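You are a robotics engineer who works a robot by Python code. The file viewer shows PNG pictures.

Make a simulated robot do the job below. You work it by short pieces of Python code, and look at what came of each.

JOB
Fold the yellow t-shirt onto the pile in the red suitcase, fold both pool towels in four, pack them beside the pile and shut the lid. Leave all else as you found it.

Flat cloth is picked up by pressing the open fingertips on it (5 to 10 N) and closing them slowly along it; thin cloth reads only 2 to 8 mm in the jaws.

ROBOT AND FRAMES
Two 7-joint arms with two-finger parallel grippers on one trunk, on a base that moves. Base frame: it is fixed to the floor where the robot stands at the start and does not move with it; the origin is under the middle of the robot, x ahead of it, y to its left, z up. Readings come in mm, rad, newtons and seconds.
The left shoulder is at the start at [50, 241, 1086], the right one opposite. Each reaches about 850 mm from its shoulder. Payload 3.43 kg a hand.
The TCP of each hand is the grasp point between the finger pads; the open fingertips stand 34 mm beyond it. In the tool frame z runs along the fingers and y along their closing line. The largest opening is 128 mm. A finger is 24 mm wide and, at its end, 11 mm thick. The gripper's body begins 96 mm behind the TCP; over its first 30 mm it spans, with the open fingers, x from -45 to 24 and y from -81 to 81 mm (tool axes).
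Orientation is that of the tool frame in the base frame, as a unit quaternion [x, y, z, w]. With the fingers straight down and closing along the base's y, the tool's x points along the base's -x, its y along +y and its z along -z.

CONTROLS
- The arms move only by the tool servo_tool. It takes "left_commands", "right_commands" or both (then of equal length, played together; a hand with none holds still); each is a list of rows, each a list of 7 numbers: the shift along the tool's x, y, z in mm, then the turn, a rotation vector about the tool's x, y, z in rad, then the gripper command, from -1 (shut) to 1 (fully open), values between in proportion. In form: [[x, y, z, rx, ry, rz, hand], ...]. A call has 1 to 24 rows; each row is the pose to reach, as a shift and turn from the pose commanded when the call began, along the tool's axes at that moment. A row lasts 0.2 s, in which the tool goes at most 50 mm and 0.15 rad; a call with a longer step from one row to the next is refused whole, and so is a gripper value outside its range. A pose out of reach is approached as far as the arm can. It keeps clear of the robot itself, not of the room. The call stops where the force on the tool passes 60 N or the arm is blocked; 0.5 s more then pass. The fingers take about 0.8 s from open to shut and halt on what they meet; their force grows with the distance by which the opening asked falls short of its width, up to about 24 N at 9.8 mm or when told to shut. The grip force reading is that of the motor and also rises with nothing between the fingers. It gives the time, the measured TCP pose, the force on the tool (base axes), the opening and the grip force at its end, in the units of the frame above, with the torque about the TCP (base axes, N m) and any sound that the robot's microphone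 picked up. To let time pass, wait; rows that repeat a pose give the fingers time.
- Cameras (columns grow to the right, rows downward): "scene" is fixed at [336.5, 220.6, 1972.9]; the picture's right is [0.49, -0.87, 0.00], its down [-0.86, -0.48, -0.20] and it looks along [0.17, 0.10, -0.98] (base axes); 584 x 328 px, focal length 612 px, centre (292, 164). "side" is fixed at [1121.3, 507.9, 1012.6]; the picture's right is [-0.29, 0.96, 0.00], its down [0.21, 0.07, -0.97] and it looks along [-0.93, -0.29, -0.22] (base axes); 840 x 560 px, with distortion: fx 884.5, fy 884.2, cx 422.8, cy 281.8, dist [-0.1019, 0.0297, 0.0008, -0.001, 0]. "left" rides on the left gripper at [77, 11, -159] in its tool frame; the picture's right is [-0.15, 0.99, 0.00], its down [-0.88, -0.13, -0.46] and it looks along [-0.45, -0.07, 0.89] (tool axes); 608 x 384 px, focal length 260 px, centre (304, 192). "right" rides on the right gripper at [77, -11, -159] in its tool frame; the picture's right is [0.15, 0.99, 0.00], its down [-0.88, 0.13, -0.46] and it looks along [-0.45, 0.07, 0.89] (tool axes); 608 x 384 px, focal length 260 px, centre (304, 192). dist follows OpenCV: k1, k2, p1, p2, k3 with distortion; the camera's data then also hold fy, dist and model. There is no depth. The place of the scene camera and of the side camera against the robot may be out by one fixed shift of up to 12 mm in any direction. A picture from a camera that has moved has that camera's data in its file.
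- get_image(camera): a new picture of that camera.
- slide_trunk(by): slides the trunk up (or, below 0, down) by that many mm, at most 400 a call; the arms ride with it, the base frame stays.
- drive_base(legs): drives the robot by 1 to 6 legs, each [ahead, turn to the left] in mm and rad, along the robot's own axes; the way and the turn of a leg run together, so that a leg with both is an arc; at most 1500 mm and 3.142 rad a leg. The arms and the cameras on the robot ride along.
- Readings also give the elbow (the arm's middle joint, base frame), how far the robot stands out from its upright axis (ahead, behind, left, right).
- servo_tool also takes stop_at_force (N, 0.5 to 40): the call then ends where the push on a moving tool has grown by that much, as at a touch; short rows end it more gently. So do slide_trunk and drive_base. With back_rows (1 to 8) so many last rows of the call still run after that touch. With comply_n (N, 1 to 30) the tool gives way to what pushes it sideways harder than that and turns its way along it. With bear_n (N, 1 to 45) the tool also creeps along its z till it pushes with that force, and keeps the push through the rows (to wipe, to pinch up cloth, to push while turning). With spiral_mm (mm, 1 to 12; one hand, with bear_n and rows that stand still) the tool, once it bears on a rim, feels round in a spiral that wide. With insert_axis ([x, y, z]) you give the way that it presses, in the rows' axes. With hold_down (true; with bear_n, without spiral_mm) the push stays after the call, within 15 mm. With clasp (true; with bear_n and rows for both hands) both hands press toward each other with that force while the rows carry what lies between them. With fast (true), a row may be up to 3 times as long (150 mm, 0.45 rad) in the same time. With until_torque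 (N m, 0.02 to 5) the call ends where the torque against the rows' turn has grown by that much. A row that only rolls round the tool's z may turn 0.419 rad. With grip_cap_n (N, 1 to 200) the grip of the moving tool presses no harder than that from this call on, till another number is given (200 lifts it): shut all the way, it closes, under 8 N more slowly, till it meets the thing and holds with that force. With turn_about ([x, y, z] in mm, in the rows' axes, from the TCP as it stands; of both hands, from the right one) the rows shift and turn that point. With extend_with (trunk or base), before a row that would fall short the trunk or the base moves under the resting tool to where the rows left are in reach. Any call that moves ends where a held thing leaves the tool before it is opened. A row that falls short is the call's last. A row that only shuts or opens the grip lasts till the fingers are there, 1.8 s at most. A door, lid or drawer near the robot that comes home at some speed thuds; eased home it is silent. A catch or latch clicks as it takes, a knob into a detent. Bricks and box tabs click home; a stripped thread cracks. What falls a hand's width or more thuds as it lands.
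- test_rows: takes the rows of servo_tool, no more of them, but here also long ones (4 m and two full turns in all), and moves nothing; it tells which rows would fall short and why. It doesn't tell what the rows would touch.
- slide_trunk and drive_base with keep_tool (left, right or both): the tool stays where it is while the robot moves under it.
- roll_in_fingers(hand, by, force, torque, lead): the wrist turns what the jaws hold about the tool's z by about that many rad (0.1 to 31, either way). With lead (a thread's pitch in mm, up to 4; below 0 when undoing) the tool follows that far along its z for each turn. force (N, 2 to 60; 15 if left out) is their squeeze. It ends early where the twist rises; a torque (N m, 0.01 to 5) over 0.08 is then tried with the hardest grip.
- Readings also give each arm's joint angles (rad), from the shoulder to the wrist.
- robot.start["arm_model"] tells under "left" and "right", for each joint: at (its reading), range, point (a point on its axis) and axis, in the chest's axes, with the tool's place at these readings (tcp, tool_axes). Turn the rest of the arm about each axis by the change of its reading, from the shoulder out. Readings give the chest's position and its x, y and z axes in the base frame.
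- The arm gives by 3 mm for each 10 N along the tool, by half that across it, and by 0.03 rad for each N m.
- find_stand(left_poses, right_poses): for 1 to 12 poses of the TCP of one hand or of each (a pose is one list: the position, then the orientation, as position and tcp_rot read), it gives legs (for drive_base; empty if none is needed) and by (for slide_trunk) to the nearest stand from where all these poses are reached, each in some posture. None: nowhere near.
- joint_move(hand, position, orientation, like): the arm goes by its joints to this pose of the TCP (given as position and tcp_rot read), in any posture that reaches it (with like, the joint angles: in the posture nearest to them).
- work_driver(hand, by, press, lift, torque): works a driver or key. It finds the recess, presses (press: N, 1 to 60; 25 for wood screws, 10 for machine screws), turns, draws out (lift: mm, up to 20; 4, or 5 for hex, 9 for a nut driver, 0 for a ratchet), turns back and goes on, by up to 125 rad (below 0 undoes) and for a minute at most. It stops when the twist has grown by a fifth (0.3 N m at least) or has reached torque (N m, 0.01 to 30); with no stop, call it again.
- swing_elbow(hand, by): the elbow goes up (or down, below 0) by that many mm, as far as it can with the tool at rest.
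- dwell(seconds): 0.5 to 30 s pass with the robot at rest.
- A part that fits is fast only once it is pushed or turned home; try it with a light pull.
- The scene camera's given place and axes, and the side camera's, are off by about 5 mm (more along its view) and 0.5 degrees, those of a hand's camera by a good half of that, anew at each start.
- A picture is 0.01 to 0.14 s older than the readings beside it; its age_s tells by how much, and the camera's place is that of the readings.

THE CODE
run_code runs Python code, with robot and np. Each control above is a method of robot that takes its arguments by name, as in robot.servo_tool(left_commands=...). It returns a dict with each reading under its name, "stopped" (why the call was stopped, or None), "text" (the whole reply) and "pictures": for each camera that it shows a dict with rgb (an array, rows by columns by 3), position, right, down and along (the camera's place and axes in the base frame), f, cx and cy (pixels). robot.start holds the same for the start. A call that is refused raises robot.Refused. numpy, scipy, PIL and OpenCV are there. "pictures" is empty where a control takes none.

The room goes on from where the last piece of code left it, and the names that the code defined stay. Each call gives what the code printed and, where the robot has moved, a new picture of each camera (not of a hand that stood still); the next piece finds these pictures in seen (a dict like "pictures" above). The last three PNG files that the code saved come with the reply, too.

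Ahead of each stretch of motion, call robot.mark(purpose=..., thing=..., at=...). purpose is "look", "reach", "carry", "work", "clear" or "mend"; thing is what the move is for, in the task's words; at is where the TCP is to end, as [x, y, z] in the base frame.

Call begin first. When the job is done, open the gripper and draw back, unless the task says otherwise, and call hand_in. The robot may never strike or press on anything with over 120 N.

Request:
begin()

```text
The code runs in /workdir/runs/start0.
t: 0.0
left_position: [378.2, 473.1, 989.1]
left_tcp_rot: [0.0, 1.0, 0.0, 0.0]
left_wrist_force: [0.0, 0.0, 0.0]
left_moment: [0.0, 0.0, 0.0]
left_width: 128.0
left_grasp_force: 0.0
left_joint angles: [-0.133, 1.93, 0.279, 1.735, 1.946, -1.641, 0.251]
left_elbow: [84.0, 529.0, 1196.9]
right_position: [304.8, 8.1, 971.7]
right_tcp_rot: [0.0, 1.0, 0.0, -0.001]
right_wrist_force: [0.0, 0.0, 0.0]
right_moment: [0.0, 0.0, 0.0]
right_width: 128.0
right_grasp_force: 0.1
right_joint angles: [1.817, 0.209, -1.388, 1.944, 1.883, -1.695, 1.778]
right_elbow: [347.0, -287.0, 1164.0]
trunk travel left (down, up): [-257.0, 144.0]
robot x, y, heading: [-1.9, 1.0, 0.004]
stands out: [420.0, 280.0, 590.0, 340.0]
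chest position: [0.0, 0.0, 1085.9]
chest axes: [[1.0, 0.0, 0.0], [0.0, 1.0, 0.0], [0.0, 0.0, 1.0]]
at 0 s; pictures: scene, right, left, side
```

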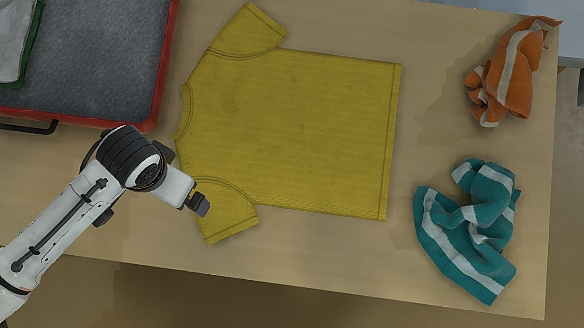

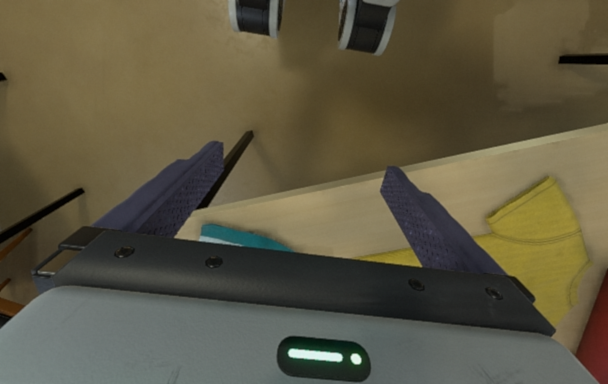

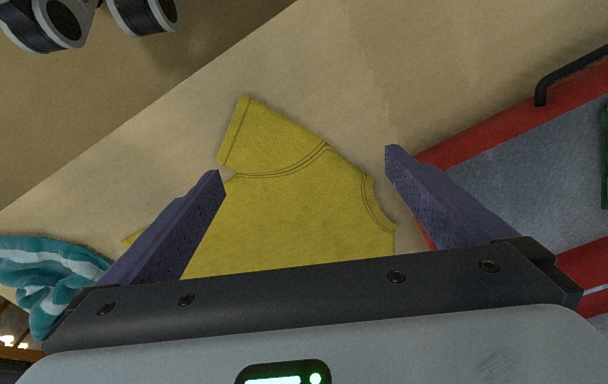

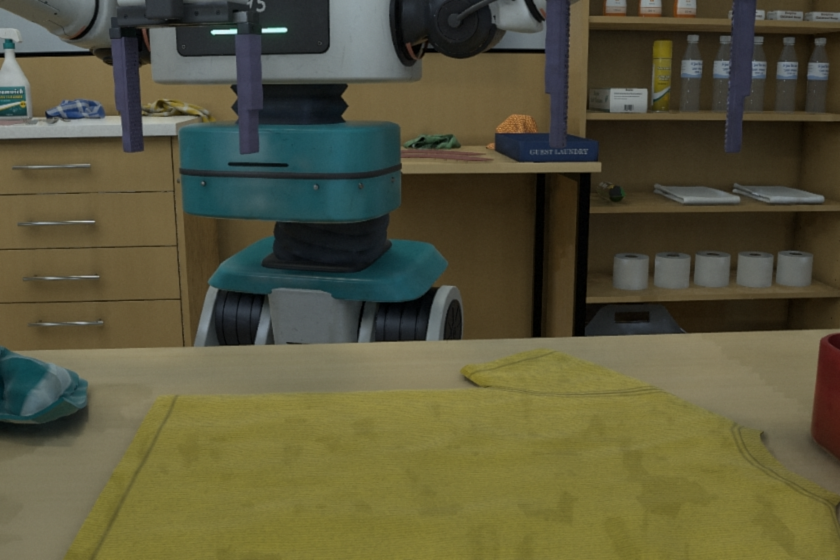

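```python
import numpy as np, cv2
from PIL import Image
print(robot.start.keys())
for k,v in robot.start.items():
    if k not in('pictures','text'): print(k, v)
P=robot.start['pictures']
for k,p in P.items():
    print(k,{a:(b if a!='rgb' else b.shape) for a,b in p.items()})
def save(img,name,s=2):
    im=cv2.resize(img,None,fx=s,fy=s,interpolation=cv2.INTER_CUBIC)
    Image.fromarray(im).save(name)
save(P['scene']['rgb'],'scene.png',3)
save(P['left']['rgb'],'left.png',2.5)
save(P['right']['rgb'],'right.png',2.5)
```

```text
dict_keys(['stopped', 'text', 't', 'left_position', 'left_tcp_rot', 'left_wrist_force', 'left_moment', 'left_width', 'left_grasp_force', 'left_joint angles', 'left_elbow', 'right_position', 'right_tcp_rot', 'right_wrist_force', 'right_moment', 'right_width', 'right_grasp_force', 'right_joint angles', 'right_elbow', 'trunk travel left (down, up)', 'robot x, y, heading', 'stands out', 'chest position', 'chest axes', 'pictures', 'arm_model'])
stopped None
t 0.0
left_position [378.2, 473.1, 989.1]
left_tcp_rot [0.0, 1.0, 0.0, 0.0]
left_wrist_force [0.0, 0.0, 0.0]
left_moment [0.0, 0.0, 0.0]
left_width 128.0
left_grasp_force 0.0
left_joint angles [-0.133, 1.93, 0.279, 1.735, 1.946, -1.641, 0.251]
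left_elbow [84.0, 529.0, 1196.9]
right_position [304.8, 8.1, 971.7]
right_tcp_rot [0.0, 1.0, 0.0, -0.001]
right_wrist_force [0.0, 0.0, 0.0]
right_moment [0.0, 0.0, 0.0]
right_width 128.0
right_grasp_force 0.1
right_joint angles [1.817, 0.209, -1.388, 1.944, 1.883, -1.695, 1.778]
right_elbow [347.0, -287.0, 1164.0]
trunk travel left (down, up) [-257.0, 144.0]
robot x, y, heading [-1.9, 1.0, 0.004]
stands out [420.0, 280.0, 590.0, 340.0]
chest position [0.0, 0.0, 1085.9]
chest axes [[1.0, 0.0, 0.0], [0.0, 1.0, 0.0], [0.0, 0.0, 1.0]]
arm_model {'left': {'at': [-0.13299, 1.93121, 0.2796, 1.73398, 1.94569, -1.64096, 0.25115], 'range': [[-1.15192, 2.96706], [-0.40143, 2.56563], [-2.56563, 2.56563], [0.03491, 2.51327], [-2.86234, 2.86234], [-2.00713, 2.00713], [-3.00197, 3.00197]], 'point': [[50.0, 176.7, 0.0], [50.0, 241.1, 0.0], [54.4, 328.2, 32.5], [84.2, 529.3, 110.9], [181.1, 523.6, 125.0], [378.2, 473.0, 139.2], [378.2, 473.0, 84.2]], 'axis': [[0.0, -1.0, 0.0], [0.9912, 0.0, -0.1327], [-0.0468, -0.9358, -0.3495], [0.1542, 0.3389, -0.9281], [-0.9662, 0.2481, -0.07], [-0.2487, -0.9686, -0.0005], [0.0001, -0.0006, 1.0]], 'slides': [False, False, False, False, False, False, False], 'tcp': [378.2, 473.1, -96.8], 'tool_axes': [[-1.0, 0.0001, 0.0001], [0.0001, 1.0, 0.0006], [-0.0001, 0.0006, -1.0]]}, 'right': {'at': [1.81689, 0.20996, -1.38719, 1.94482, 1.88391, -1.69471, 1.77779], 'range': [[-1.15192, 2.96706], [-0.40143, 2.56563], [-2.56563, 2.56563], [0.03491, 2.51327], [-2.86234, 2.86234], [-2.00713, 2.00713], [-3.00197, 3.00197]], 'point': [[50.0, -176.8, 0.0], [50.0, -241.2, 0.0], [138.2, -260.5, 22.2], [347.1, -286.5, 78.4], [346.4, -190.1, 96.5], [305.0, 8.0, 121.8], [305.0, 8.0, 66.8]], 'axis': [[0.0, -1.0, 0.0], [0.2437, 0.0, -0.9699], [0.9486, -0.2084, 0.2383], [-0.2765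, -0.1786, 0.9443], [-0.203, 0.9713, 0.1243], [0.9788, 0.2047, -0.0008], [-0.001, 0.0005, -1.0]], 'slides': [False, False, False, False, False, False, False], 'tcp': [304.8, 8.1, -114.2], 'tool_axes': [[-1.0, 0.0009, 0.001], [0.0009, 1.0, 0.0005], [-0.001, 0.0005, -1.0]]}}
scene {'position': array([ 336.5,  220.6, 1972.9]), 'right': array([ 0.4887, -0.8724,  0.    ]), 'down': array([-0.8552, -0.4791, -0.1978]), 'along': array([ 0.1726,  0.0967, -0.9802]), 'f': 612.1, 'cx': 292.0, 'cy': 164.0, 'age_s': 0.103, 'rgb': (328, 584, 3)}
right {'position': array([ 227.1,   -3.7, 1131.4]), 'right': array([-1.456e-01,  9.894e-01, -6.000e-04]), 'down': array([0.8806, 0.1299, 0.4558]), 'along': array([ 0.451 ,  0.0658, -0.8901]), 'f': 260.4, 'cx': 304.0, 'cy': 192.0, 'age_s': 0.05, 'rgb': (384, 608, 3)}
left {'position': array([ 301.7,  485.1, 1148.5]), 'right': array([ 1.464e-01,  9.892e-01, -3.000e-04]), 'down': array([ 0.8801, -0.1302,  0.4566]), 'along': array([ 0.4516, -0.0671, -0.8897]), 'f': 260.4, 'cx': 304.0, 'cy': 192.0, 'age_s': 0.025, 'rgb': (384, 608, 3)}
side {'position': array([1121.3,  507.9, 1012.6]), 'right': array([-0.294 ,  0.9558,  0.    ]), 'down': array([ 0.2135,  0.0657, -0.9747]), 'along': array([-0.9316, -0.2866, -0.2234]), 'f': 884.5, 'cx': 422.8, 'cy': 281.8, 'fy': 884.2, 'dist': array([-0.1019,  0.0297,  0.0008, -0.001 ,  0.    ]), 'model': 'radial', 'age_s': 0.049, 'rgb': (560, 840, 3)}
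at 0 s; pictures: scene.png, left.png, right.png
```

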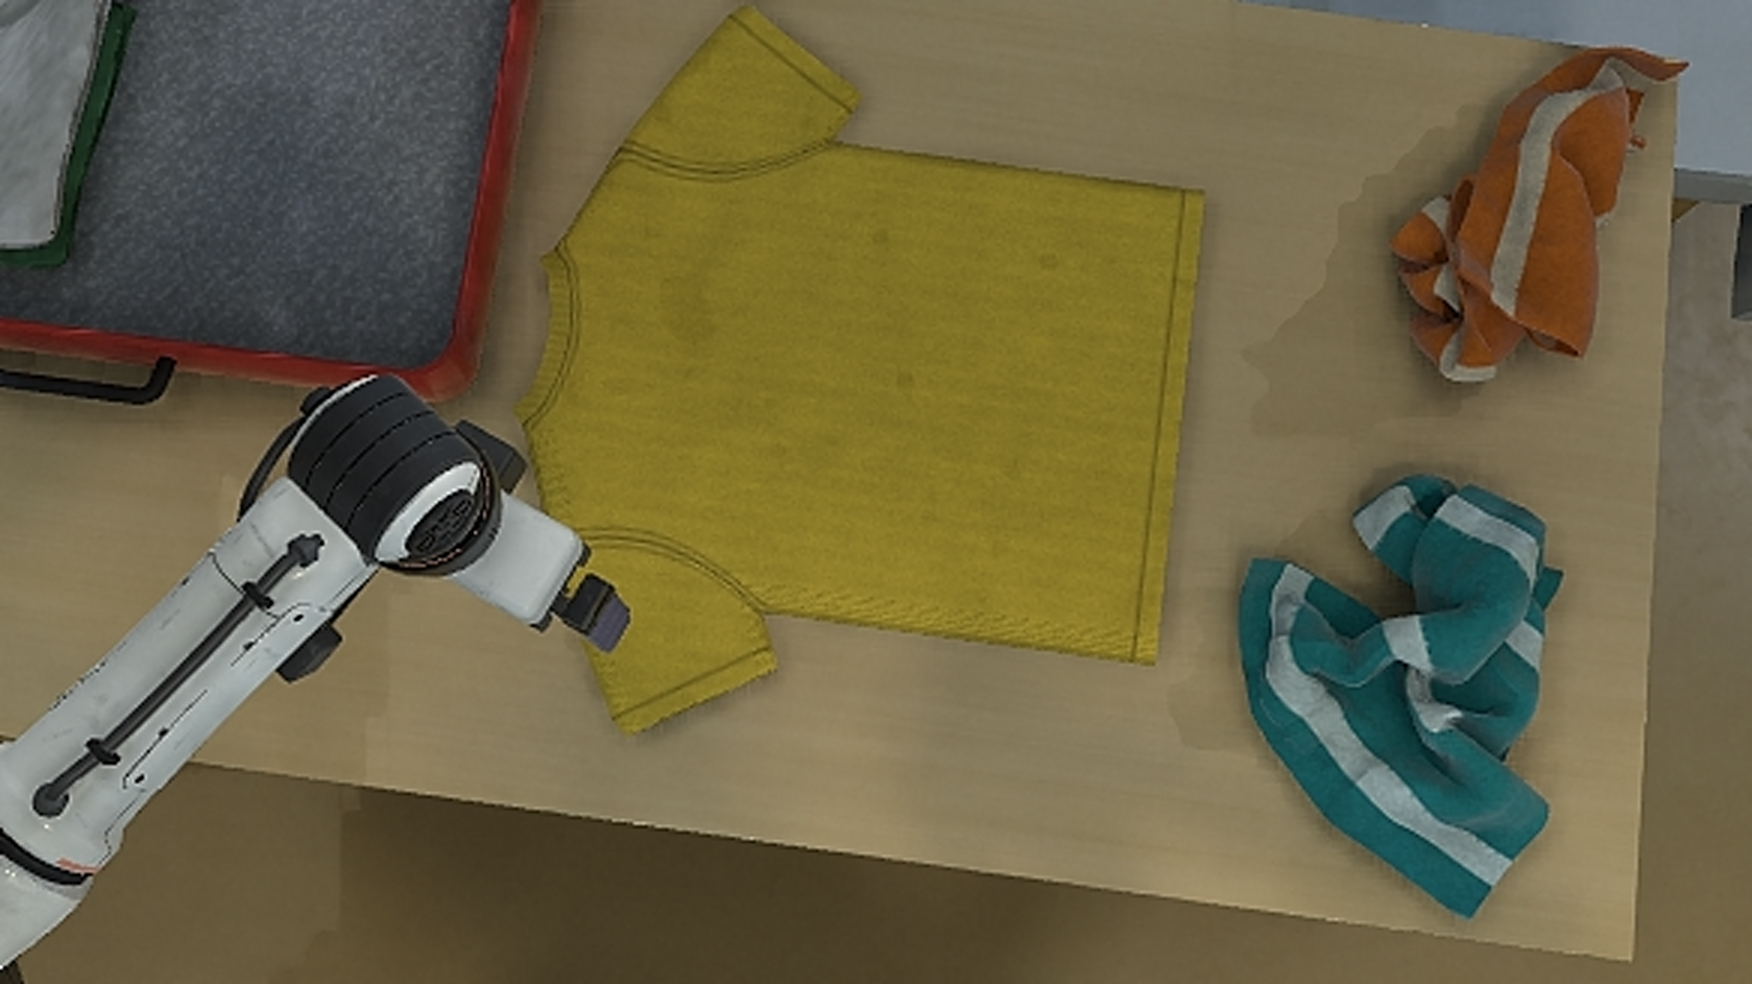

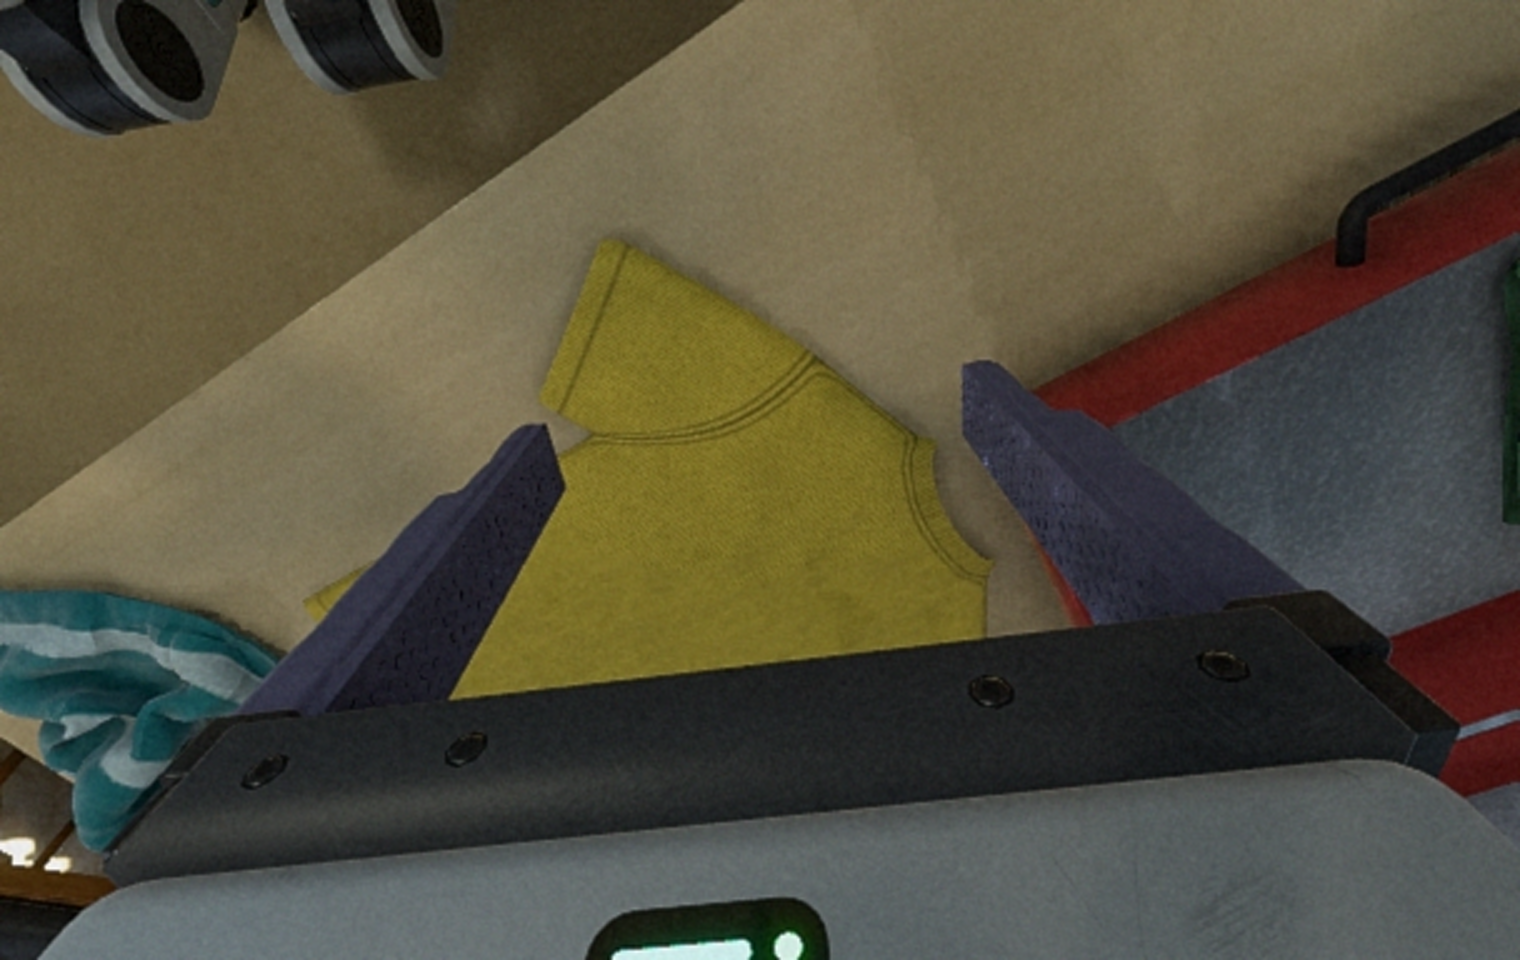

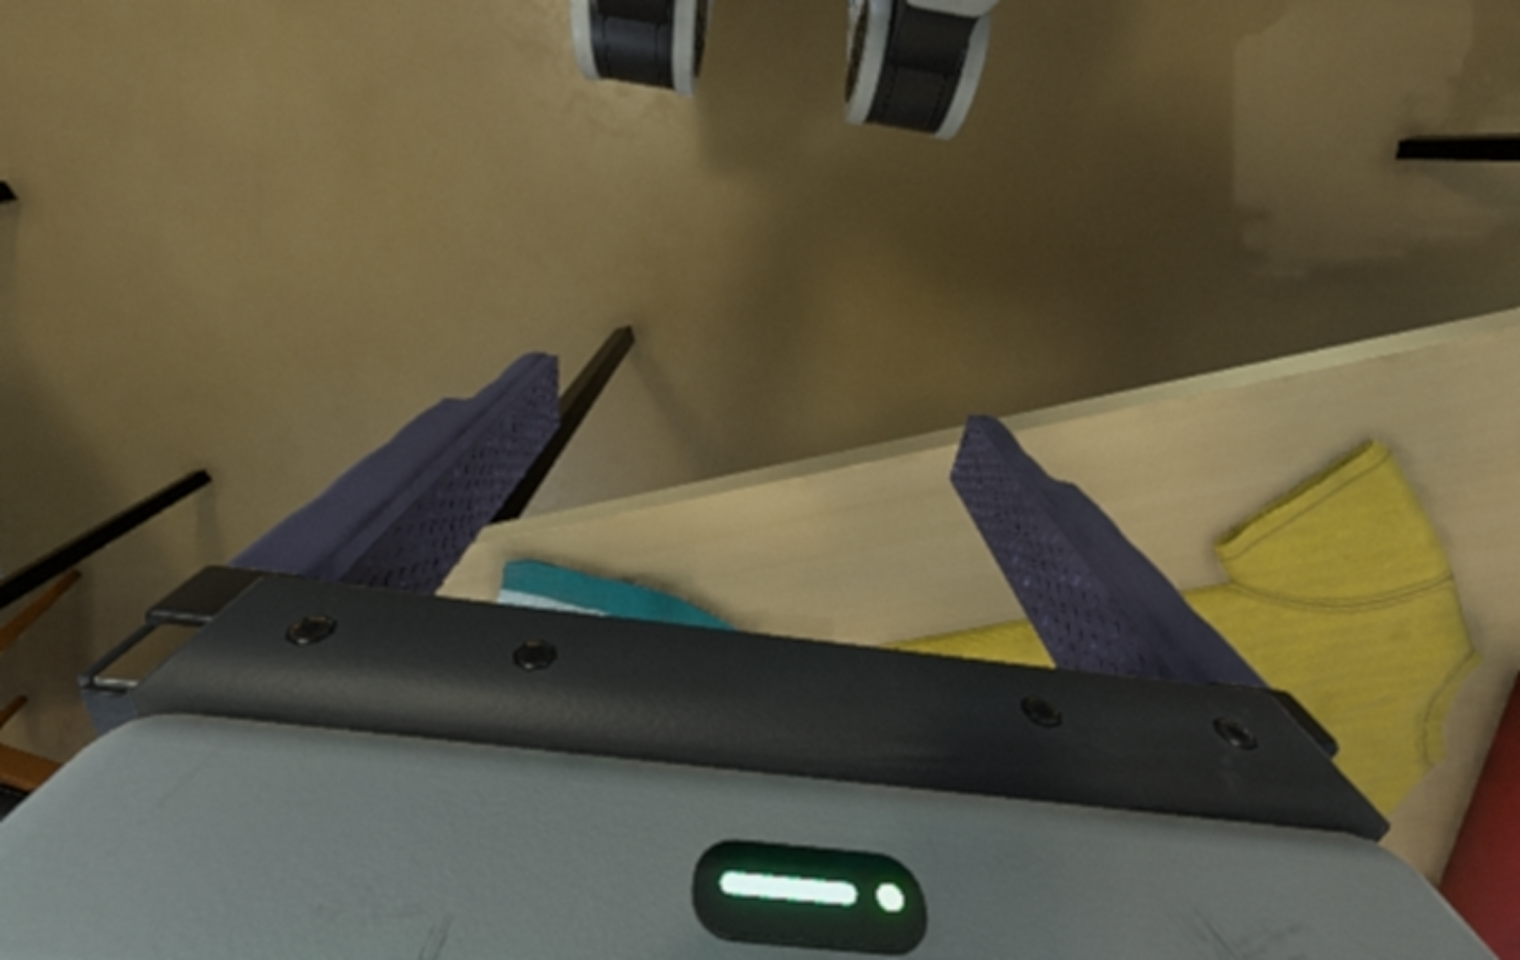

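```python
def ray(p,u,v):
    if 'dist' in p and p.get('dist') is not None:
        K=np.array([[p['f'],0,p['cx']],[0,p.get('fy',p['f']),p['cy']],[0,0,1]])
        x,y=cv2.undistortPoints(np.array([[[u,v]]],float),K,np.array(p['dist'],float))[0,0]
    else:
        x=(u-p['cx'])/p['f']; y=(v-p['cy'])/p['f']
    d=np.array(p['right'])*x+np.array(p['down'])*y+np.array(p['along'])
    return np.array(p['position'],float), d/np.linalg.norm(d)
def onz(p,u,v,z):
    o,d=ray(p,u,v); return o+d*(z-o[2])/d[2]
def tri(obs):
    A=np.zeros((3,3));b=np.zeros(3);R=[]
    for p,u,v in obs:
        o,d=ray(p,u,v);M=np.eye(3)-np.outer(d,d);A+=M;b+=M@o;R.append((o,M))
    X=np.linalg.solve(A,b)
    return X.round(1),[round(float(np.linalg.norm(M@(X-o))),1) for o,M in R]
def proj(p,X):
    X=np.atleast_2d(np.array(X,float))-np.array(p['position'])
    x=X@np.array(p['right']);y=X@np.array(p['down']);z=X@np.array(p['along'])
    x=x/z;y=y/z
    if 'dist' in p and p.get('dist') is not None:
        k1,k2,p1,p2,k3=p['dist'];r2=x*x+y*y;c=1+k1*r2+k2*r2*r2+k3*r2**3
        x,y=x*c+2*p1*x*y+p2*(r2+2*x*x),y*c+p1*(r2+2*y*y)+2*p2*x*y
    return np.stack([x*p['f']+p['cx'],y*p.get('fy',p['f'])+p['cy']],1),z
S,L,R_,D=P['scene'],P['left'],P['right'],P['side']
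print(tri([(S,630/3,736/3),(L,612/2.5,238/2.5),(R_,1378/2.5,440/2.5),(D,553,350)]))
print(tri([(S,778/3,668/3),(L,540/2.5,402/2.5),(R_,1215/2.5,548/2.5),(D,462,372)]))
print(tri([(S,1157/3,665/3),(L,305/2.5,603/2.5),(D,160,396)]))
print(tri([(S,514/3,410/3),(L,935/2.5,440/2.5),(R_,1480/2.5,655/2.5),(D,762,432)]))
print(tri([(S,541/3,260/3),(L,993/2.5,560/2.5),(D,838,500)]))
print('table corner',tri([(S,1633/3,960/3),(R_,484/2.5,527/2.5)]))
print('handle',tri([(S,168/3,360/3),(L,1350/2.5,262/2.5)]))
save(D['rgb'],'side.png',2)
```

```text
(array([331.4, 396.2, 765.6]), [5.0, 3.4, 2.1, 4.0])
(array([418.2, 331.4, 767.6]), [7.7, 3.3, 1.7, 4.3])
(array([543.7, 115.6, 766.6]), [8.2, 2.8, 6.3])
(array([481.2, 573.7, 764.1]), [8.0, 3.9, 3.3, 3.5])
(array([580.7, 613.1, 765.4]), [7.6, 4.1, 4.0])
table corner (array([ 530.9, -220.3,  689.4]), [36.3, 36.3])
handle (array([397. , 789.6, 789.6]), [5.7, 5.7])
at 0 s; pictures: side.png
```

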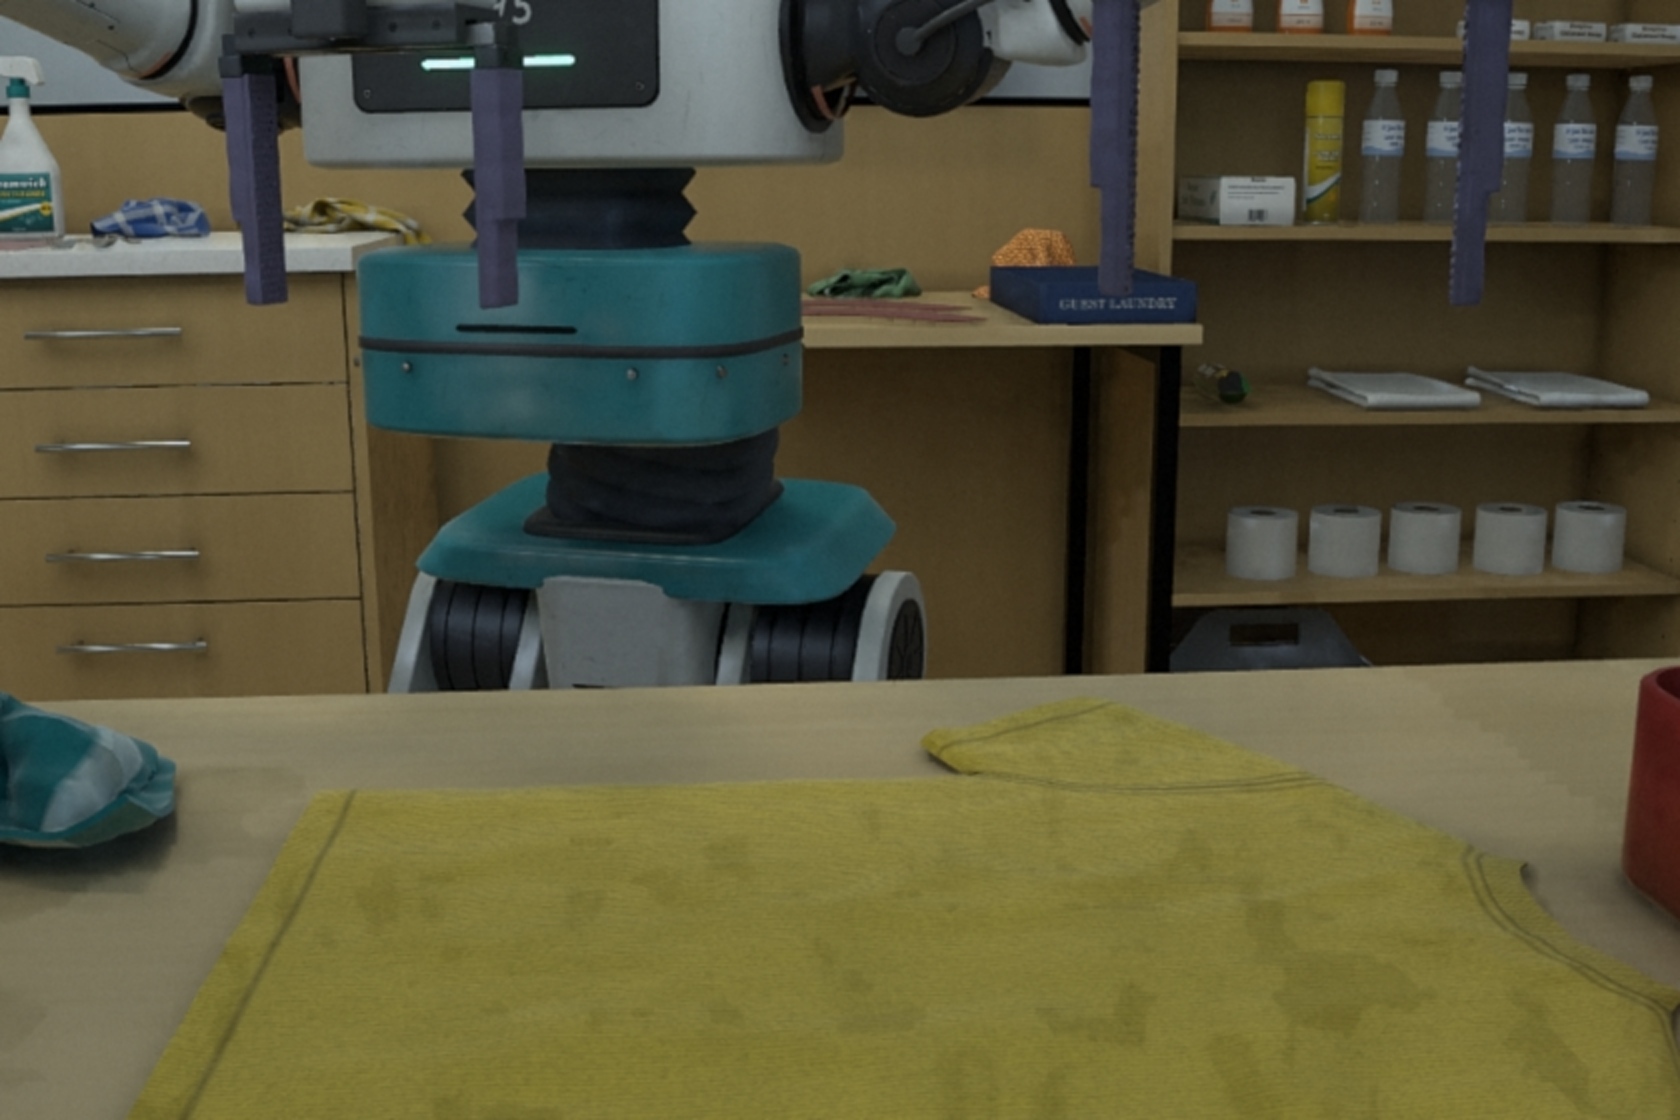

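```python
ZT=762
pts={'edgeL':(190,763),'cornerNR':(1633,960),'cornerFR':(1680,62),'farL':(1235,0),
'slvN_out':(630,736),'slvN_in':(778,668),'pitN':(766,612),'hemN':(1157,665),'hemF':(1204,191),'pitF':(836,143),'slvF_in':(860,100),'slvF_out':(750,5),'shF':(622,150),'neckF':(541,260),'neckN':(514,410)}
for k,(u,v) in pts.items(): print(k,onz(S,u/3,v/3,ZT+3).round(0))
print('left cam')
for k,(u,v) in {'slvN_out':(612,238),'slvN_in':(540,402),'hemN':(305,603),'neckN':(935,440),'neckF':(993,560),'edge1':(0,527),'edge2':(745,0)}.items(): print(k,onz(L,u/2.5,v/2.5,ZT+3).round(0))
print('right cam')
for k,(u,v) in {'slvN_out':(1378,440),'slvN_in':(1215,548),'neckN':(1480,655),'edge1':(1519,325),'edge2':(497,533)}.items(): print(k,onz(R_,u/2.5,v/2.5,ZT+3).round(0))
print('side cam')
for k,(u,v) in {'slvN_out':(553,350),'slvN_in':(462,372),'hemN':(160,396),'neckN':(762,432),'edge1':(50,350),'edge2':(800,330)}.items(): print(k,onz(D,u,v,ZT+3).round(0))
```

```text
edgeL [174. 642. 765.]
cornerNR [ 519. -231.  765.]
cornerFR [1096.   -3.  765.]
farL [984. 292. 765.]
slvN_out [329. 401. 765.]
slvN_in [415. 338. 765.]
pitN [443. 364. 765.]
hemN [538. 122. 765.]
hemF [846. 245. 765.]
pitF [752. 486. 765.]
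slvF_in [788. 487. 765.]
slvF_out [813. 590. 765.]
shF [675. 613. 765.]
neckF [579. 621. 765.]
neckN [479. 581. 765.]
left cam
slvN_out [335. 397. 765.]
slvN_in [422. 328. 765.]
hemN [548. 111. 765.]
neckN [484. 572. 765.]
neckF [583. 610. 765.]
edge1 [456. -66. 765.]
edge2 [239. 487. 765.]
right cam
slvN_out [330. 394. 765.]
slvN_in [419. 331. 765.]
neckN [478. 566. 765.]
edge1 [253. 432. 765.]
edge2 [ 477. -143.  765.]
side cam
slvN_out [327. 392. 765.]
slvN_in [414. 326. 765.]
hemN [545. 109. 765.]
neckN [483. 570. 765.]
edge1 [470. -63. 765.]
edge2 [186. 626. 765.]
at 0 s; pictures: none, as the robot has not moved
```

```python
import time
from scipy.spatial.transform import Rotation as Rot
TH=np.radians(21.6)
RT=np.array([[np.cos(TH),-np.sin(TH),0],[np.sin(TH),np.cos(TH),0],[0,0,1]])
def B(t): return RT@np.array(t,float)      # table->base
def T(x): return RT.T@np.array(x,float)
SOFF=np.array([3.5,-7.5,0])
def fix(p,name):
    p=dict(p)
    if name=='scene': p['position']=np.array(p['position'])+SOFF
    return p
def ortho(p,a0=350,a1=1100,b0=-480,b1=1000,z=765,s=1.0,grid=50,name=None):
    bb=np.arange(b1,b0,-1/s);aa=np.arange(a1,a0,-1/s)
    Bg,Ag=np.meshgrid(bb,aa)
    X=np.stack([Ag.ravel(),Bg.ravel(),np.full(Ag.size,z)],1)@RT.T
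    uv,zz=proj(p,X);uv[zz<=0]=-100
    im=cv2.remap(p['rgb'],uv[:,0].reshape(Ag.shape).astype(np.float32)-0.5,uv[:,1].reshape(Ag.shape).astype(np.float32)-0.5,cv2.INTER_CUBIC)
    im=np.ascontiguousarray(im)
    if grid:
        ov=im.copy()
        for a in range(int(np.ceil(a0/grid))*grid,a1,grid):
            y=int((a1-a)*s);cv2.line(ov,(0,y),(im.shape[1],y),(255,255,255),1)
        for b in range(int(np.ceil(b0/grid))*grid,b1,grid):
            x=int((b1-b)*s);cv2.line(ov,(x,0),(x,im.shape[0]),(255,255,255),1)
        im=cv2.addWeighted(ov,0.22,im,0.78,0)
        for a in range(int(np.ceil(a0/grid))*grid,a1,grid):
            y=int((a1-a)*s);cv2.putText(im,str(a),(2,y-2),0,0.42,(255,255,255),1,cv2.LINE_AA)
        for b in range(int(np.ceil(b0/grid))*grid,b1,grid):
            x=int((b1-b)*s);cv2.putText(im,str(b),(x+2,12),0,0.42,(255,255,255),1,cv2.LINE_AA)
    if name: Image.fromarray(im).save(name)
    return im
_=ortho(fix(S,'scene'),b1=800,s=1.3,name='o1.png')
_=ortho(L,a0=350,a1=1200,b0=0,b1=1000,s=1.2,name='o2.png')
def ony(p,u,v,y):
    o,d=ray(p,u,v); return (o+d*(y-o[1])/d[1]).round(0)
print('waist slot',ony(D,258,163,0),'waist bottom',ony(D,258,218,0),'waist top',ony(D,258,126,0))
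print('chest front bottom',ony(D,255,82,0))
print('hip plate front',ony(D,300,288,0), 'grey front',ony(D,310,340,0))
print('knee', tri([(R_,915/2.5,135/2.5),(L,370/2.5,92/2.5)]),tri([(R_,635/2.5,90/2.5),(L,120/2.5,132/2.5)]))
print('legs foot', T(onz(R_,628/2.5,330/2.5,0)), T(onz(R_,1400/2.5,150/2.5,0)),T(onz(R_,205/2.5,475/2.5,0)),T(onz(R_,10/2.5,190/2.5,0)))
```

```text
waist slot [152.   0. 914.] waist bottom [157.   0. 848.] waist top [149.   0. 959.]
chest front bottom [ 152.    0. 1011.]
hip plate front [ 44.  -0. 734.] grey front [ 16.   0. 651.]
knee (array([201. , 135.6, 450.3]), [4.2, 4.2]) (array([ 198.7, -124.6,  435.9]), [0.7, 0.7])
legs foot [ 434.33774535 -377.42514181    0.        ] [441.01574803 876.51264755   0.        ] [  516.10679178 -1269.30831135     0.        ] [   -3.6896823  -1263.34002495     0.        ]
at 0 s; pictures: o1.png, o2.png
```

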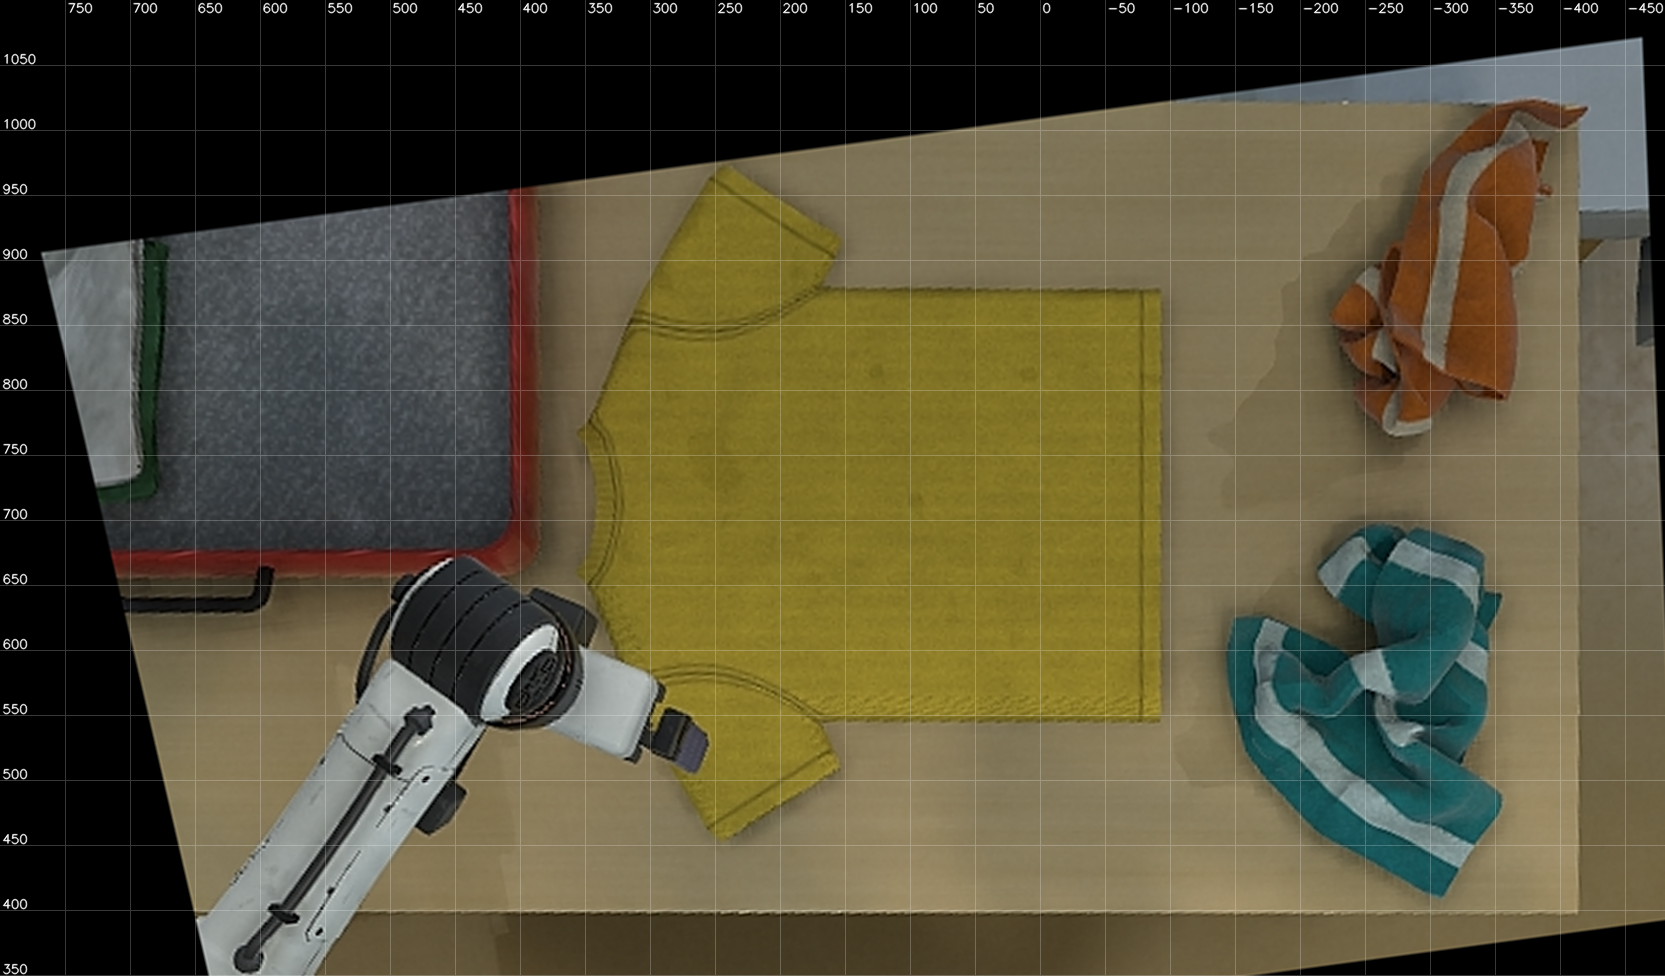

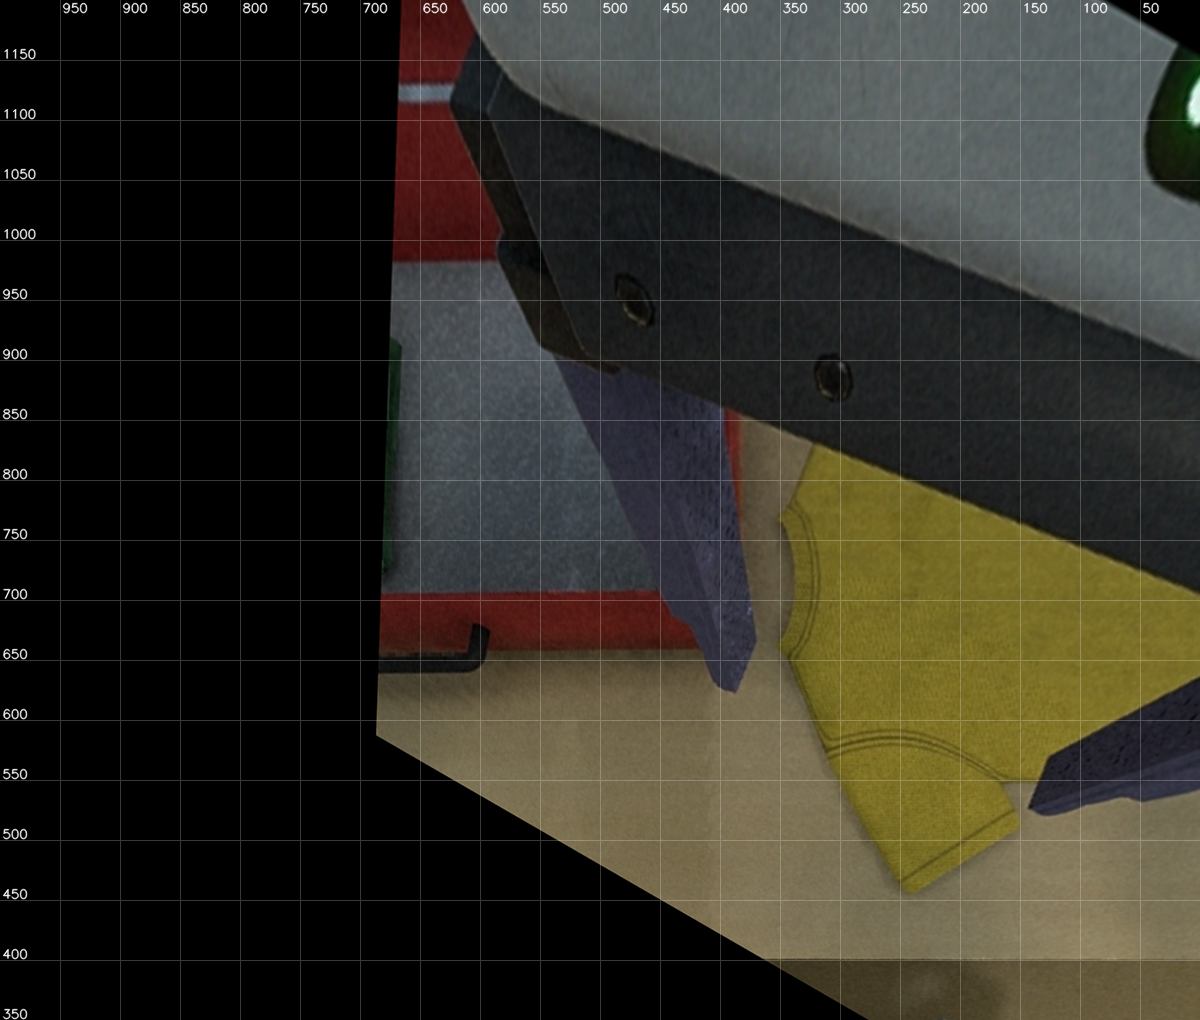

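```python
from scipy.optimize import least_squares
from scipy.spatial.transform import Slerp
AM=robot.start['arm_model']
def fk(h,q,full=False):
    m=AM[h];Rm=np.eye(3);t=np.zeros(3);pts=[]
    for i in range(7):
        ax=np.array(m['axis'][i]);ax=ax/np.linalg.norm(ax);p=np.array(m['point'][i])
        pts.append(Rm@p+t)
        Ri=Rot.from_rotvec(ax*(q[i]-m['at'][i])).as_matrix()
        t=Rm@(p-Ri@p)+t;Rm=Rm@Ri
    pos=Rm@np.array(m['tcp'])+t;ori=Rm@np.array(m['tool_axes']).T
    return (pos,ori,pts) if full else (pos,ori)
def Rz(d): return Rot.from_euler('z',d,degrees=True).as_matrix()
DOWN=np.array([[-1,0,0],[0,1,0],[0,0,-1.]])
def ori(yaw=0,lean=0,leandir=180):
    """table-frame tool orientation; yaw about vertical; the wrist leans by lean deg toward direction leandir (deg from +a)"""
    d=np.array([np.cos(np.radians(leandir)),np.sin(np.radians(leandir)),0])
    return Rot.from_rotvec(np.cross([0,0,1],d)*np.radians(lean)).as_matrix()@Rz(yaw)@DOWN
def ik(h,pos,Rm,stand,zc=1086,q0=None,n=4):
    a,b,hd=stand;Rb=Rz(hd)
    p=Rb.T@(np.array(pos,float)-[a,b,zc]);Rr=Rb.T@Rm
    lo,hi=np.array(AM[h]['range']).T
    best=None;rng=np.random.default_rng(0)
    for k in range(n):
        qs=np.array(q0 if (q0 is not None and k==0) else [1.0,1.0,-0.6,1.3,1.9,-1.6,0.]) if k<2 else rng.uniform(lo,hi)*0.5+0.25*(lo+hi)
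        def f(q):
            x,o=fk(h,q);return np.r_[x-p,200*Rot.from_matrix(o@Rr.T).as_rotvec(),0.2*(q-qs)]
        r=least_squares(f,np.clip(qs,lo+.04,hi-.04),bounds=(lo+.03,hi-.03),max_nfev=60)
        e=np.linalg.norm(r.fun[:6])
        if best is None or e<best[0]: best=(e,r.x)
        if e<1: break
    return best
for h in('left','right'):
    q=np.array(AM[h]['at'])
    for e in(0.035,0.3,0.5,0.8,1.2,2.5):
        q[3]=e;_,_,pp=fk(h,q,True);print(h,e,round(np.linalg.norm(pp[5]-pp[1])),end='; ')
    print()
def wreach(h,pos,Rm,stand,zc=1086):
    a,b,hd=stand;sh=np.array([a,b,zc])+Rz(hd)@[50,241 if h=='left' else -241,0]
    return np.linalg.norm(np.array(pos)-236*Rm[:,2]-sh)
for st in[(170,75,0),(200,75,0),(300,75,0),(315,75,0)]:
    print(st)
    for nm,h,p,o in[('nL',"left",(480,232,797),ori(-90)),('nR','right',(565,-72,797),ori(90)),('nLp','left',(765,232,805),ori(-90,30,0)),('nRp','right',(685,-72,805),ori(90,35,0)),('fL','left',(945,232,797),ori(-90)),('fR','right',(860,-72,797),ori(90))]:
        e,q=ik(h,p,o,st);print('  ',nm,round(wreach(h,p,o,st)),round(e,1),q.round(2))
```

```text
left 0.035 611; left 0.3 609; left 0.5 601; left 0.8 577; left 1.2 526; left 2.5 230; 
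right 0.035 611; right 0.3 609; right 0.5 601; right 0.8 577; right 1.2 526; right 2.5 231; 
(170, 75, 0)
   nL 278 0.0 [ 0.97  0.76 -1.15  2.33  1.24 -1.84 -0.14]
   nR 361 0.0 [ 1.08  0.66 -1.17  2.01  1.25 -1.8  -0.34]
   nLp 673 41.0 [ 1.44 -0.07 -1.07  0.13  1.15 -1.87 -1.37]
   nRp 614 1.9 [ 1.47 -0.11 -2.3   0.13 -0.73  1.98  1.79]
   fL 732 79.2 [ 1.43 -0.07 -0.83  0.13  0.8  -1.23 -1.4 ]
   fR 649 24.6 [ 1.52 -0.09 -2.11  0.13 -1.06  1.36  1.78]
(200, 75, 0)
   nL 251 0.0 [ 0.94  0.77 -1.16  2.43  1.23 -1.86 -0.06]
   nR 333 0.0 [ 1.04  0.69 -1.17  2.12  1.25 -1.81 -0.26]
   nLp 643 21.3 [ 1.44 -0.07 -1.26  0.13  1.34 -1.92 -1.36]
   nRp 585 0.0 [ 1.4   0.19 -1.53  0.72  1.78 -1.98 -0.99]
   fL 702 59.4 [ 1.44 -0.07 -0.82  0.13  0.79 -1.31 -1.4 ]
   fR 619 5.3 [ 1.51 -0.09 -1.92  0.13 -1.24  1.44  1.79]
(300, 75, 0)
   nL 164 46.9 [ 1.95  0.45 -2.21  2.48  1.61 -1.06  0.3 ]
   nR 241 0.0 [ 0.94  0.74 -1.19  2.46  1.22 -1.88  0.01]
   nLp 545 0.0 [ 1.3   0.36 -1.33  1.07  1.63 -1.98 -0.81]
   nRp 488 0.0 [ 1.21  0.48 -1.3   1.43  1.75 -1.98 -0.56]
   fL 603 0.0 [ 1.42  0.08 -1.28  0.46  1.25 -1.55 -1.21]
   fR 521 0.0 [ 1.28  0.39 -1.25  1.23  1.25 -1.67 -0.8 ]
(315, 75, 0)
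   nL 152 54.6 [ 1.84  0.44 -2.12  2.48  1.6  -1.16  0.35]
   nR 227 5.2 [ 1.35  0.77 -1.61  2.48  1.35 -1.59  0.14]
   nLp 530 0.0 [ 1.28  0.4  -1.31  1.17  1.64 -1.98 -0.75]
   nRp 473 0.0 [ 1.18  0.51 -1.28  1.5   1.75 -1.98 -0.51]
   fL 588 0.0 [ 1.38  0.18 -1.28  0.68  1.25 -1.59 -1.1 ]
   fR 507 0.0 [ 1.26  0.43 -1.23  1.32  1.24 -1.69 -0.75]
at 0 s; pictures: none, as the robot has not moved
```

```python
ST=dict(robot.start)
def upd(r,show=True):
    for k,v in r.items():
        if k not in('pictures',): ST[k]=v
    if show: 
        s=f"t={r.get('t')} stopped={r.get('stopped')}"
        for h in('left','right'):
            if h+'_position' in r:
                s+=f"\n {h}: T{T(r[h+'_position']).round(1)} w={r.get(h+'_width')} gf={r.get(h+'_grasp_force')} F={T(r[h+'_wrist_force']).round(1)} q={np.round(r[h+'_joint angles'],2)}"
        print(s)
    return r
def stand():
    x,y,hd=ST['robot x, y, heading'];p=T([x,y,0]);return np.array([p[0],p[1],np.degrees(hd-TH)])
def wrap(d): return (d+180)%360-180
def legs_to(a,b,hd,back=False):
    s=stand();d=np.array([a,b])-s[:2];L=np.linalg.norm(d);dr=np.degrees(np.arctan2(d[1],d[0]))
    if back: dr=wrap(dr+180);L=-L
    return [[0,float(np.radians(wrap(dr-s[2])))],[float(L),0],[0,float(np.radians(wrap(hd-dr)))]]
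def cur(h):
    return T(ST[h+'_position']), RT.T@Rot.from_quat(ST[h+'_tcp_rot']).as_matrix()
lg=legs_to(205,75,0);print(lg)
robot.mark(purpose='reach',thing='yellow t-shirt',at=B([583,548,989]).tolist())
r=upd(robot.drive_base(legs=lg));print(r['text']);print(stand())
```

```text
[[0, 0.7145406740290761], [219.05157576586356, 0], [0, -0.3415495555983005]]
t=4.8 stopped=None
 left: T[579.3 546.1 989.3] w=128.0 gf=0.1 F=[-0.8 -1.1 -0.5] q=[-0.14  1.93  0.28  1.73  1.95 -1.64  0.25]
 right: T[507.5  80.8 971.6] w=128.0 gf=0.0 F=[0.7 0.1 0. ] q=[ 1.82  0.21 -1.39  1.95  1.88 -1.7   1.78]
t: 4.8
left_position: [337.6, 721.0, 989.3]
left_tcp_rot: [-0.19, 0.982, 0.0, 0.0]
left_wrist_force: [-0.3, -1.3, -0.5]
left_moment: [0.24, -0.19, 0.09]
left_width: 128.0
left_grasp_force: 0.1
left_joint angles: [-0.136, 1.934, 0.281, 1.733, 1.948, -1.641, 0.25]
left_elbow: [44.0, 663.0, 1197.0]
right_position: [442.1, 261.9, 971.6]
right_tcp_rot: [-0.189, 0.982, 0.0, -0.001]
right_wrist_force: [0.6, 0.3, 0.0]
right_moment: [0.08, 0.18, 0.08]
right_width: 128.0
right_grasp_force: 0.0
right_joint angles: [1.817, 0.209, -1.388, 1.946, 1.883, -1.695, 1.778]
right_elbow: [592.0, 4.0, 1164.0]
trunk travel left (down, up): [-257.0, 144.0]
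robot x, y, heading: [163.1, 141.7, 0.382]
stands out: [420.0, 280.0, 590.0, 340.0]
chest position: [162.6, 141.0, 1085.9]
chest axes: [[0.928, 0.3726, 0.0001], [-0.3726, 0.928, 0.0001], [-0.0001, -0.0001, 1.0]]
[203.80979396  71.70821351   0.28698777]
at 5 s; pictures: scene, right, left, side
```

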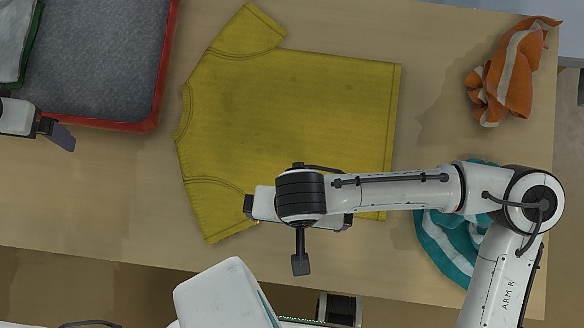

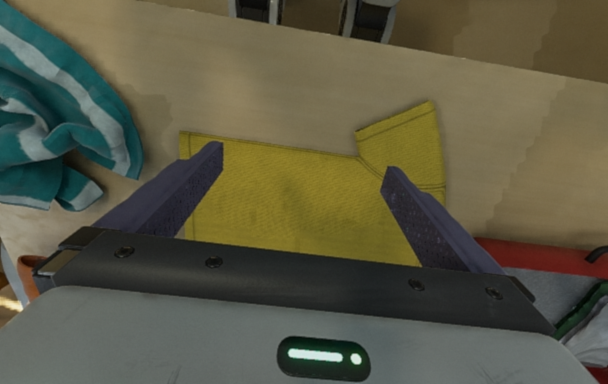

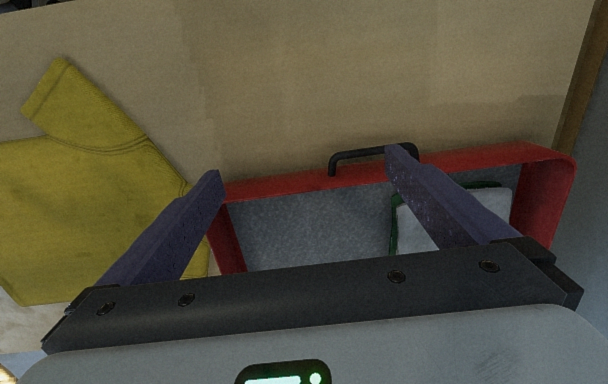

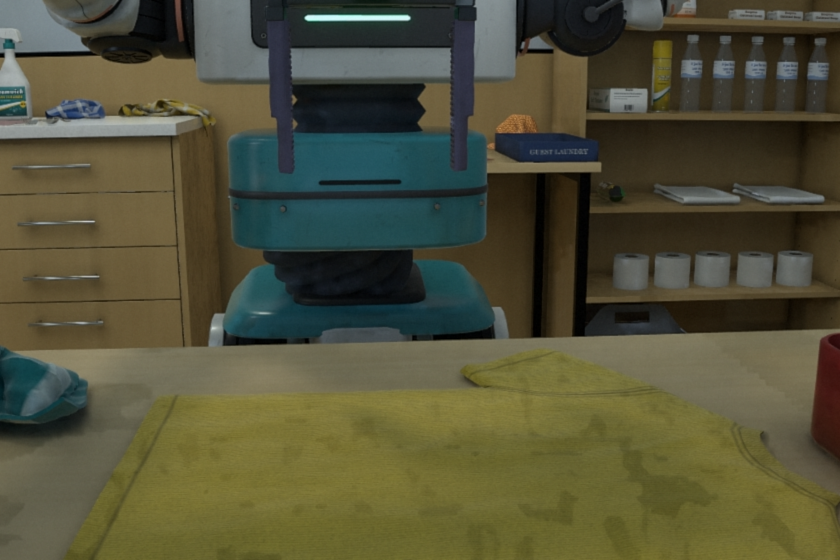

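```python
P1=dict(seen)
_=ortho(P1['left'],a0=380,a1=1000,b0=250,b1=1050,z=785,s=1.6,name='o1.png')
save(P1['left']['rgb'][100:300,300:608],'l.png',5)
_=ortho(P1['right'],a0=380,a1=900,b0=-420,b1=450,z=765,s=1.5,name='o2.png')
```

```text
at 5 s; pictures: o1.png, l.png, o2.png
```

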